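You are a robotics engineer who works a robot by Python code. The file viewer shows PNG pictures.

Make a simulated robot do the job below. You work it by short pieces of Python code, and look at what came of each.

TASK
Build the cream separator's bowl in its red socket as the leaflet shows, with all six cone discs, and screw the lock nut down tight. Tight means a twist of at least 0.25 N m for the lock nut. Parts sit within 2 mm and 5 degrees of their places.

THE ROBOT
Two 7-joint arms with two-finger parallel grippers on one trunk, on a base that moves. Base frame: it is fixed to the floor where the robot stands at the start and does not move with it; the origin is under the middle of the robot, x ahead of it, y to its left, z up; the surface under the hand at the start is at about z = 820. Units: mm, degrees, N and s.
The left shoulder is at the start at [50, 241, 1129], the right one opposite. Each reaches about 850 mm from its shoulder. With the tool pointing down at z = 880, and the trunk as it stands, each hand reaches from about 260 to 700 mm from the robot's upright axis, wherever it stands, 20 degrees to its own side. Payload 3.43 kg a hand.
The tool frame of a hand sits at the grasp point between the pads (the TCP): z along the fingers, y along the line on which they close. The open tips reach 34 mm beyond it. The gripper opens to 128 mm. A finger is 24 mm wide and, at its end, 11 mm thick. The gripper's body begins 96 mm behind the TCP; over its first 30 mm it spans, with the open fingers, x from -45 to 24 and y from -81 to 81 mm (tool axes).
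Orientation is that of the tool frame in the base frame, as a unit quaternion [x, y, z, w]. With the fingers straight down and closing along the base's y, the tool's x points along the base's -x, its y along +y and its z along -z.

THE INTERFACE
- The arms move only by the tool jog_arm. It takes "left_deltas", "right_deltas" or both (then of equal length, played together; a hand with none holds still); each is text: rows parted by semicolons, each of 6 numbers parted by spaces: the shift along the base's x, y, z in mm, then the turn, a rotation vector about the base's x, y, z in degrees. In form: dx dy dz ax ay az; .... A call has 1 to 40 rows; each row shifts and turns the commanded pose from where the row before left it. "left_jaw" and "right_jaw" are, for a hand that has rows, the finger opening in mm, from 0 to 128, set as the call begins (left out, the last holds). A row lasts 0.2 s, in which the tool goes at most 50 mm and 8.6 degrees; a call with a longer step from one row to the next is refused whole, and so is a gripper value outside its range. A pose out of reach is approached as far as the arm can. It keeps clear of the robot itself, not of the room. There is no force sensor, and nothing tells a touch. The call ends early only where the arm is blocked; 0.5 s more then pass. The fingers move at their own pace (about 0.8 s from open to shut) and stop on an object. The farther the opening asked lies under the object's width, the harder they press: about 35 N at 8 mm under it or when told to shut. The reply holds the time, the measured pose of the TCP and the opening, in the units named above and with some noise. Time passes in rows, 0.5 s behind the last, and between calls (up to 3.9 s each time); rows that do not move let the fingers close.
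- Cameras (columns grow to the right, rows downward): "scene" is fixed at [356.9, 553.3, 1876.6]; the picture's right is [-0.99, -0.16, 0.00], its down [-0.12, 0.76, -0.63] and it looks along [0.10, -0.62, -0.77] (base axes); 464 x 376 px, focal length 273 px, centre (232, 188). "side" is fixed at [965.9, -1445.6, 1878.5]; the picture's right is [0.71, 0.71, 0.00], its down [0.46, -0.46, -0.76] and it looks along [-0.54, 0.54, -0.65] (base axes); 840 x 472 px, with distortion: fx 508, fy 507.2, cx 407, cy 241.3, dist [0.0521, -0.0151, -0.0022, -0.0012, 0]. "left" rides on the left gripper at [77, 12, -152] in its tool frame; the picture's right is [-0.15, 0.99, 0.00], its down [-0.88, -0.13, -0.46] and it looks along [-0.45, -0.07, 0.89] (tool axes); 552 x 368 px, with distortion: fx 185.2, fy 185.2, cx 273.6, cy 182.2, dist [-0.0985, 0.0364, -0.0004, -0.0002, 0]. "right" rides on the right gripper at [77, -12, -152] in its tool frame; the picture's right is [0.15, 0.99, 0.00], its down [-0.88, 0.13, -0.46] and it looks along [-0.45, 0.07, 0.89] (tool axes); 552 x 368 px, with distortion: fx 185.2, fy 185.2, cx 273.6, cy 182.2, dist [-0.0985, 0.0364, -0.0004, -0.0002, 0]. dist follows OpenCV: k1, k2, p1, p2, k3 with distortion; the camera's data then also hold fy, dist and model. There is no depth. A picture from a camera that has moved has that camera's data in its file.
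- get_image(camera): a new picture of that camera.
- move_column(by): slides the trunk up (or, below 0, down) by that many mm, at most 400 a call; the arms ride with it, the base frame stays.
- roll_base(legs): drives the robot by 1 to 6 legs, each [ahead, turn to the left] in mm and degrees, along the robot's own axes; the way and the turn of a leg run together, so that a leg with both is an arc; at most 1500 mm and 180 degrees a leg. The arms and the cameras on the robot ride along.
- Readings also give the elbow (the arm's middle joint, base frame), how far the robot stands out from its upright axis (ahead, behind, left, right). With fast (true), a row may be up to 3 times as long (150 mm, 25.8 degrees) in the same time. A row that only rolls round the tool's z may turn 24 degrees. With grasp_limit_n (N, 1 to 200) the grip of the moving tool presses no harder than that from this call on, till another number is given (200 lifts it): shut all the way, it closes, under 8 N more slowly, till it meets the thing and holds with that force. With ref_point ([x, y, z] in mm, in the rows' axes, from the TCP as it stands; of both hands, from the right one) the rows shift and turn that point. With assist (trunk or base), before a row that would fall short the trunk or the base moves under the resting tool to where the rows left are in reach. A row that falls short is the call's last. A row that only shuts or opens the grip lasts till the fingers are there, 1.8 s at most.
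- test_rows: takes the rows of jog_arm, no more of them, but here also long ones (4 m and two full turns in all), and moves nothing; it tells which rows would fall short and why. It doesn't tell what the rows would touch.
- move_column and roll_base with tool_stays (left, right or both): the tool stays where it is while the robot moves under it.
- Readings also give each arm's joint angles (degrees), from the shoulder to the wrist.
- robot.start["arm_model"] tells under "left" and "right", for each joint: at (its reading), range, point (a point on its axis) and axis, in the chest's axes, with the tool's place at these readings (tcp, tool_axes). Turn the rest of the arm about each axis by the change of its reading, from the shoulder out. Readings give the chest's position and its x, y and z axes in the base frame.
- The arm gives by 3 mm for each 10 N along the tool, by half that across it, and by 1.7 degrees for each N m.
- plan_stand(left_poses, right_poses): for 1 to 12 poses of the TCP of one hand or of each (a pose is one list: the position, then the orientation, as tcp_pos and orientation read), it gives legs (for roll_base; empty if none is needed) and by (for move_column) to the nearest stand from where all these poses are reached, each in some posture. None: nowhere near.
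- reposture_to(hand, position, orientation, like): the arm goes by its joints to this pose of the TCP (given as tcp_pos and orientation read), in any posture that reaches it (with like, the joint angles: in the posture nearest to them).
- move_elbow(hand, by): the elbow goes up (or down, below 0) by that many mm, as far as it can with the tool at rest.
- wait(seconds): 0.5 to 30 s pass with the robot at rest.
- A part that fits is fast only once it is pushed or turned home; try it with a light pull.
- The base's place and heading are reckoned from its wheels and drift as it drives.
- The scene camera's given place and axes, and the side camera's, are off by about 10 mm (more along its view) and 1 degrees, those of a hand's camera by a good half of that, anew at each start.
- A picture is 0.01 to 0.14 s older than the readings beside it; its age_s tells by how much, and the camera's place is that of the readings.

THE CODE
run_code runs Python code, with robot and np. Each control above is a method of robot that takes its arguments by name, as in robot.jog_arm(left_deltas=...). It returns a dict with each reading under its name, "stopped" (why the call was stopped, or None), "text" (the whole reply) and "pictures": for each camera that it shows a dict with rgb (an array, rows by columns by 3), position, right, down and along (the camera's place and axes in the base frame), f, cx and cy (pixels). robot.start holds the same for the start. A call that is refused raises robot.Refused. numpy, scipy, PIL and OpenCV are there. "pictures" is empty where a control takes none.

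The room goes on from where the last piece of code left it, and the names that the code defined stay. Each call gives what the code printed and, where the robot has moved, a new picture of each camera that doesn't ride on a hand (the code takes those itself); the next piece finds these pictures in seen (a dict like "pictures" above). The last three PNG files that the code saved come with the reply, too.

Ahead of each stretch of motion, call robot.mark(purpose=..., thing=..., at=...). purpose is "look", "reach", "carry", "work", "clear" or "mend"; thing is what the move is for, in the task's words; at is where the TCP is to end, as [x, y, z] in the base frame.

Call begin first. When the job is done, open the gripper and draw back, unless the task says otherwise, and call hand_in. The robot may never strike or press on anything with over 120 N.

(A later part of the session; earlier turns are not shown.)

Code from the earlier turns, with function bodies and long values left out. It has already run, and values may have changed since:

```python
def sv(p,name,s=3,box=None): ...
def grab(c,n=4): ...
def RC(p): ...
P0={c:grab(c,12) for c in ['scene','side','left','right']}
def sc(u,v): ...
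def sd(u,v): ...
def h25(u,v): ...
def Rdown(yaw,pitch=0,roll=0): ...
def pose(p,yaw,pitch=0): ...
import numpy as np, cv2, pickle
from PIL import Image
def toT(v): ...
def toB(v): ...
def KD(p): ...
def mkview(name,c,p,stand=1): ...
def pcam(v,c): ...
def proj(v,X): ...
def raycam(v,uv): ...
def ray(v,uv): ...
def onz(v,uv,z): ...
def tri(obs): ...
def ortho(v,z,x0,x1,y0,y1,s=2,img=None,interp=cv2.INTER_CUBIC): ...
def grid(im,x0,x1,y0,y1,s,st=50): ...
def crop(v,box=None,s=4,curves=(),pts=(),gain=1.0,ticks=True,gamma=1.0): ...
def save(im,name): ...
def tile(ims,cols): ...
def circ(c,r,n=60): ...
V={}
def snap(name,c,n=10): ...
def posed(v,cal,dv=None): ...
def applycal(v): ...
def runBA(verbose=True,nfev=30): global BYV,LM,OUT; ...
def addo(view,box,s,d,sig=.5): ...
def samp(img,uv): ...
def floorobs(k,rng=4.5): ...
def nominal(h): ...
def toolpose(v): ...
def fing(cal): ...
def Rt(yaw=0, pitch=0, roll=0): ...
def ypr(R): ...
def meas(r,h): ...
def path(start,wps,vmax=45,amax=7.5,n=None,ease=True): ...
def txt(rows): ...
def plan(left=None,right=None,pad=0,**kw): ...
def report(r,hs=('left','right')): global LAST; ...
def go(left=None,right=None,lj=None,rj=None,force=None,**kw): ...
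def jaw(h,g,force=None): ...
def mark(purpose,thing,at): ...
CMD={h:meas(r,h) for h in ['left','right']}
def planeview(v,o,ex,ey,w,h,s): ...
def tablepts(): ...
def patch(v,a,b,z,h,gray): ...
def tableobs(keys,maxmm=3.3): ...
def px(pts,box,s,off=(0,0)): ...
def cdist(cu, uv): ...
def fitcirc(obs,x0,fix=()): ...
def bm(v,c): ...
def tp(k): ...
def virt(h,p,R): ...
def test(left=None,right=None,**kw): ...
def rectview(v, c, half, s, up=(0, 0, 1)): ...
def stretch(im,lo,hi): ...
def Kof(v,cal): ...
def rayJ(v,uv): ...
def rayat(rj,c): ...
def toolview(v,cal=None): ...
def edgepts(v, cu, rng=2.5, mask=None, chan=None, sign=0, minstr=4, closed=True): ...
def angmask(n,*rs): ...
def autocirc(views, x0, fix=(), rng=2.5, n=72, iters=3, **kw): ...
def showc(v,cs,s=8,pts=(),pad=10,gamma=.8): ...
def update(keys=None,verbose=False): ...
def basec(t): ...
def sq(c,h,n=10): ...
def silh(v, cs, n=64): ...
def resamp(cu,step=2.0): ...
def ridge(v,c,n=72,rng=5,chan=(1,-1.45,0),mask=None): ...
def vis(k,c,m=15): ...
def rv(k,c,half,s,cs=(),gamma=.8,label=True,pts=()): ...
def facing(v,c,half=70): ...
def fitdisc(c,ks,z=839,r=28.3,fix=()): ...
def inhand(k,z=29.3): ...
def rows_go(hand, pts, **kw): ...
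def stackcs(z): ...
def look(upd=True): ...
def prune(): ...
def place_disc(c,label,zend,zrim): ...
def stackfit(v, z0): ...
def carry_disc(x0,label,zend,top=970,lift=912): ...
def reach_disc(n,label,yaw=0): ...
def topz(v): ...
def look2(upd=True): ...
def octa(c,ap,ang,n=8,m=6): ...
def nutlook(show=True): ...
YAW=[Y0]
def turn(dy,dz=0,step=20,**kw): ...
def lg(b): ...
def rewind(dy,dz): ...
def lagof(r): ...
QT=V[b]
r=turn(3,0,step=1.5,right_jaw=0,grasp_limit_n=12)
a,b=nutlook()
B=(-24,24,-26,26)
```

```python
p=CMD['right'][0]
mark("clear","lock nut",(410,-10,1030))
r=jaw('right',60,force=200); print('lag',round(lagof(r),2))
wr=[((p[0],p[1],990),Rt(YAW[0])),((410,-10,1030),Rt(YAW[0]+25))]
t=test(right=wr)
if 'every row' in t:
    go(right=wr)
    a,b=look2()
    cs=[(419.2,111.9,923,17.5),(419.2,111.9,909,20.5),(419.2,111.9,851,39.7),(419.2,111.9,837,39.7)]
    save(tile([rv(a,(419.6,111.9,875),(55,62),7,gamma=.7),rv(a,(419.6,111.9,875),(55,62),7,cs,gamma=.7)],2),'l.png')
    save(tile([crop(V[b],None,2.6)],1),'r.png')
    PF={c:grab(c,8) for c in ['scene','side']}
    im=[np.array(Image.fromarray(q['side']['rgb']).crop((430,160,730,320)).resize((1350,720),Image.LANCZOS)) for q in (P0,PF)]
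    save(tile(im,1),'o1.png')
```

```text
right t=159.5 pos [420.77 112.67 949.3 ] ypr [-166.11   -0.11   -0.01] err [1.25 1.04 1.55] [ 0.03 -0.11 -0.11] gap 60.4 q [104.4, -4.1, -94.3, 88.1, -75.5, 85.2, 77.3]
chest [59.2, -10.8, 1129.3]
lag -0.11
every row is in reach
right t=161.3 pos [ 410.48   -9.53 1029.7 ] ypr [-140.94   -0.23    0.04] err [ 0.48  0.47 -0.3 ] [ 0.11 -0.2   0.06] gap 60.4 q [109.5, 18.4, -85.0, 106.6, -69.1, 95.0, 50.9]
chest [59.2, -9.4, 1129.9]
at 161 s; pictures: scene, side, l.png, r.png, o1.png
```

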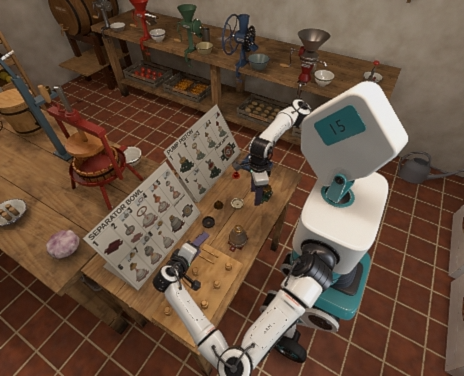

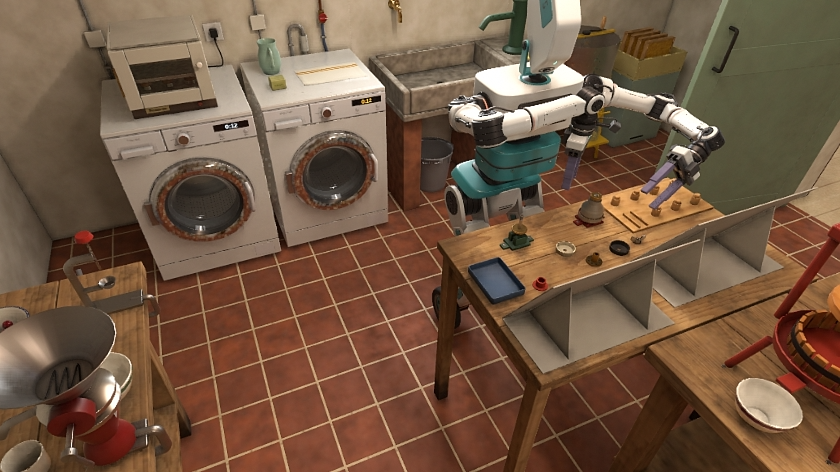

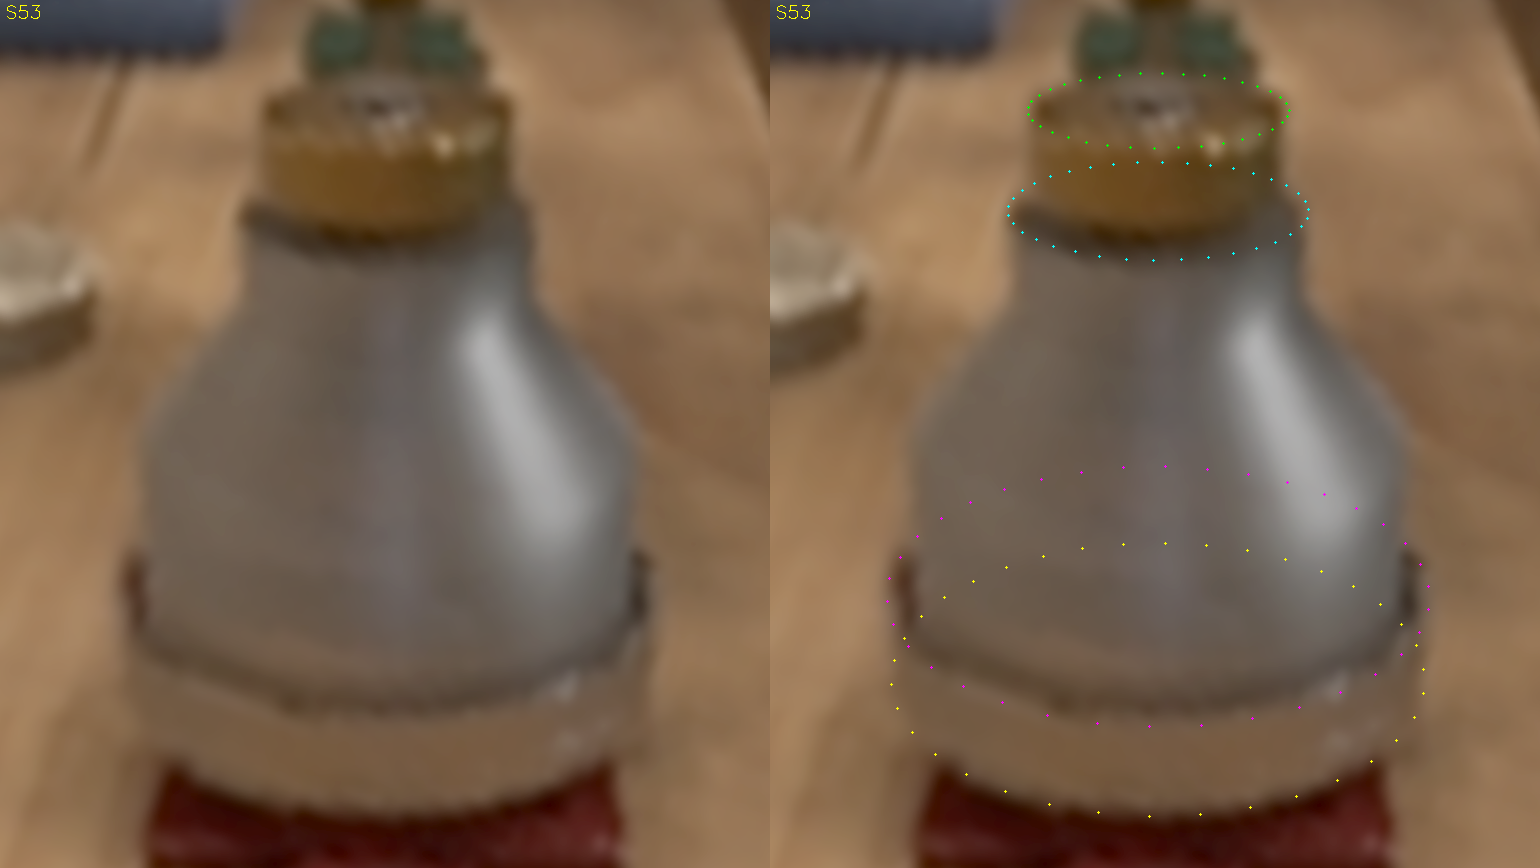

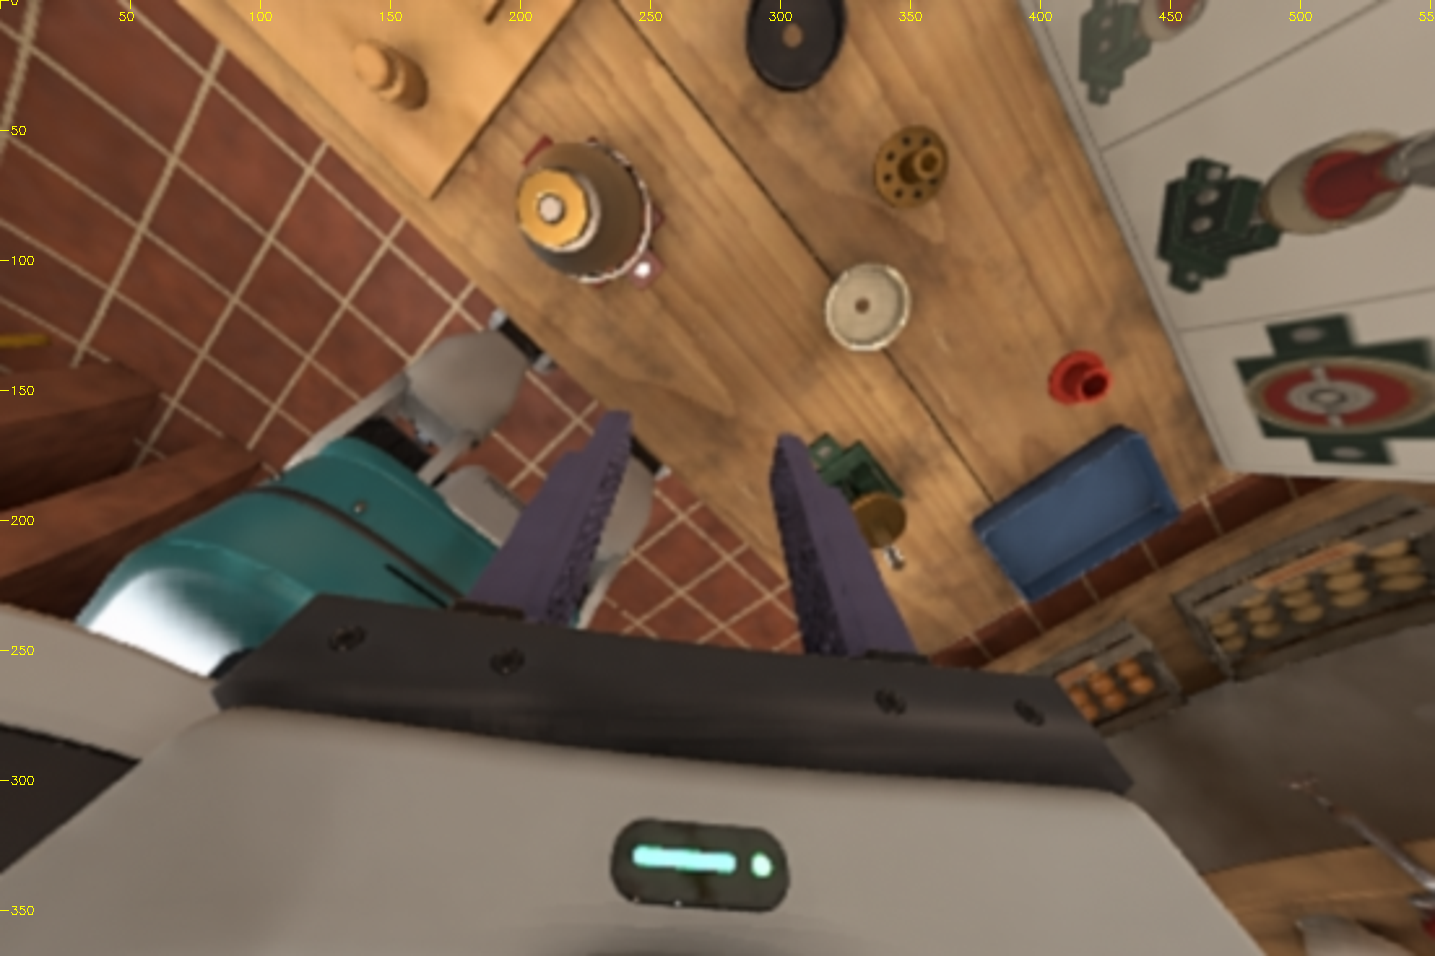

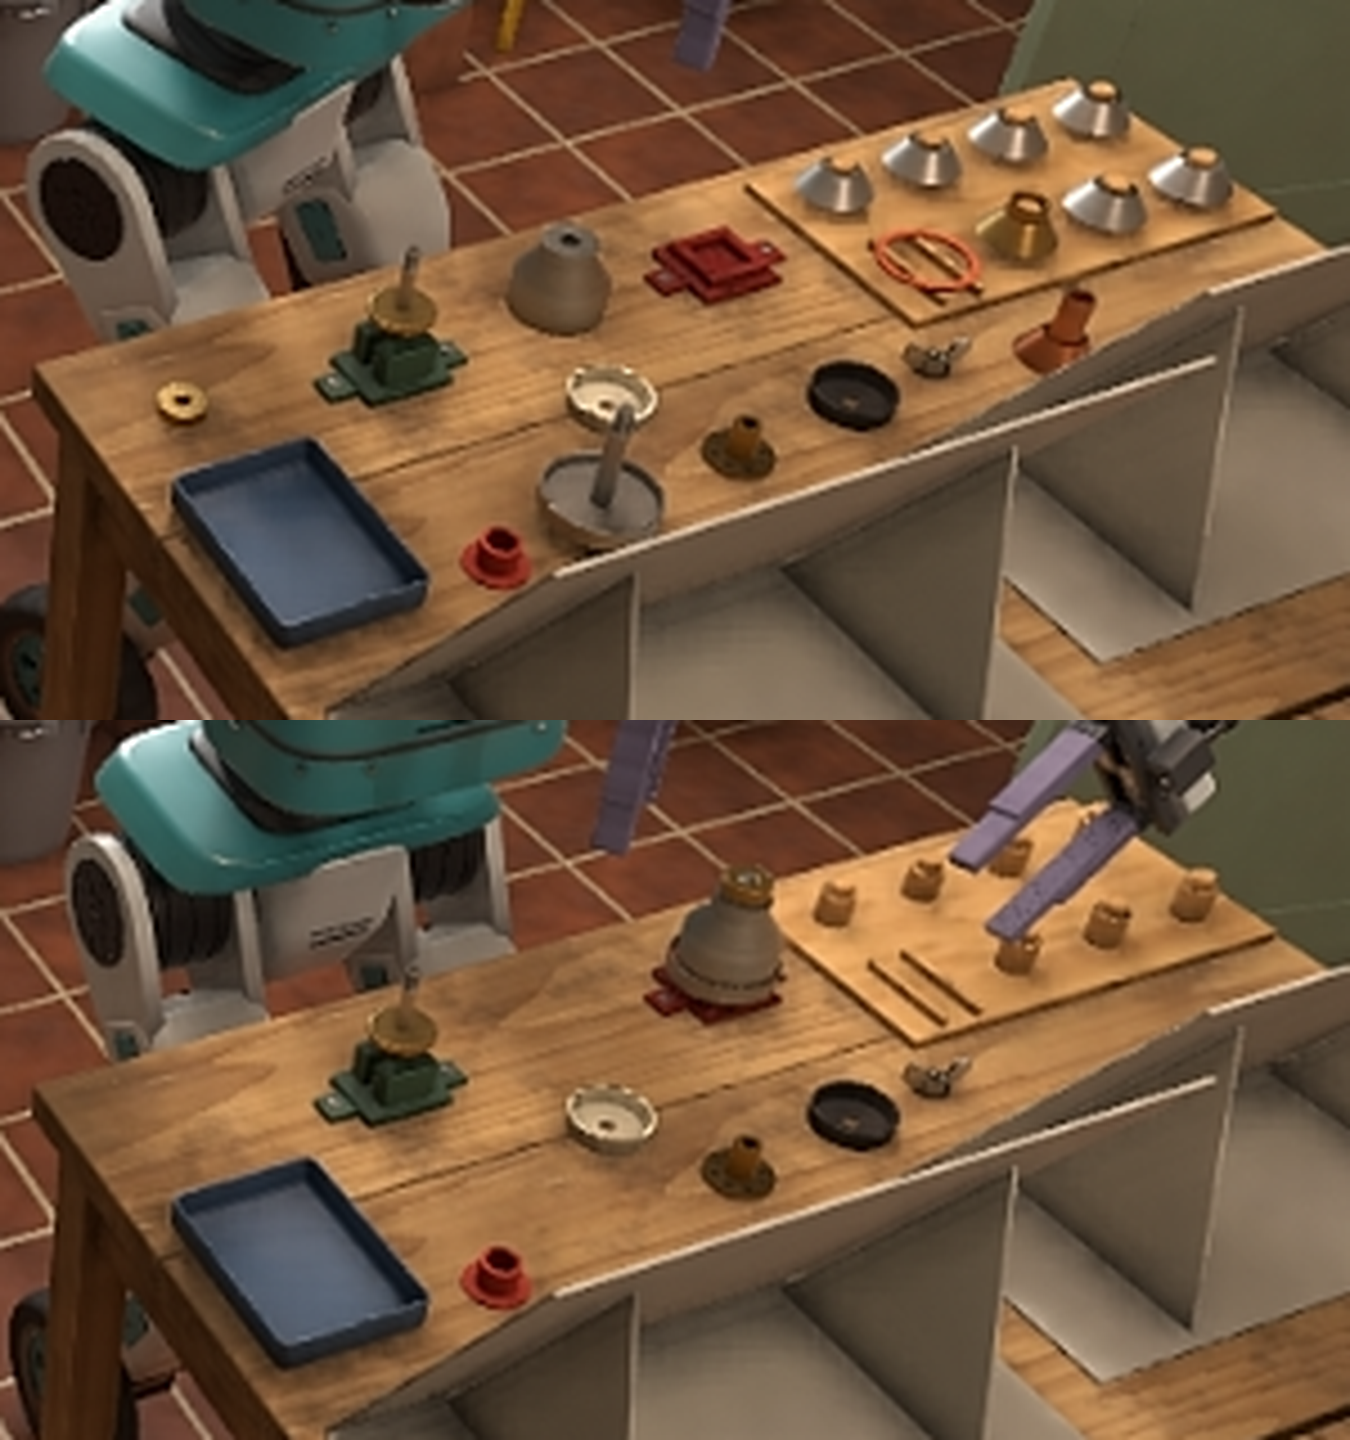

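Request:
hand_in()

```text
Handed in.
```

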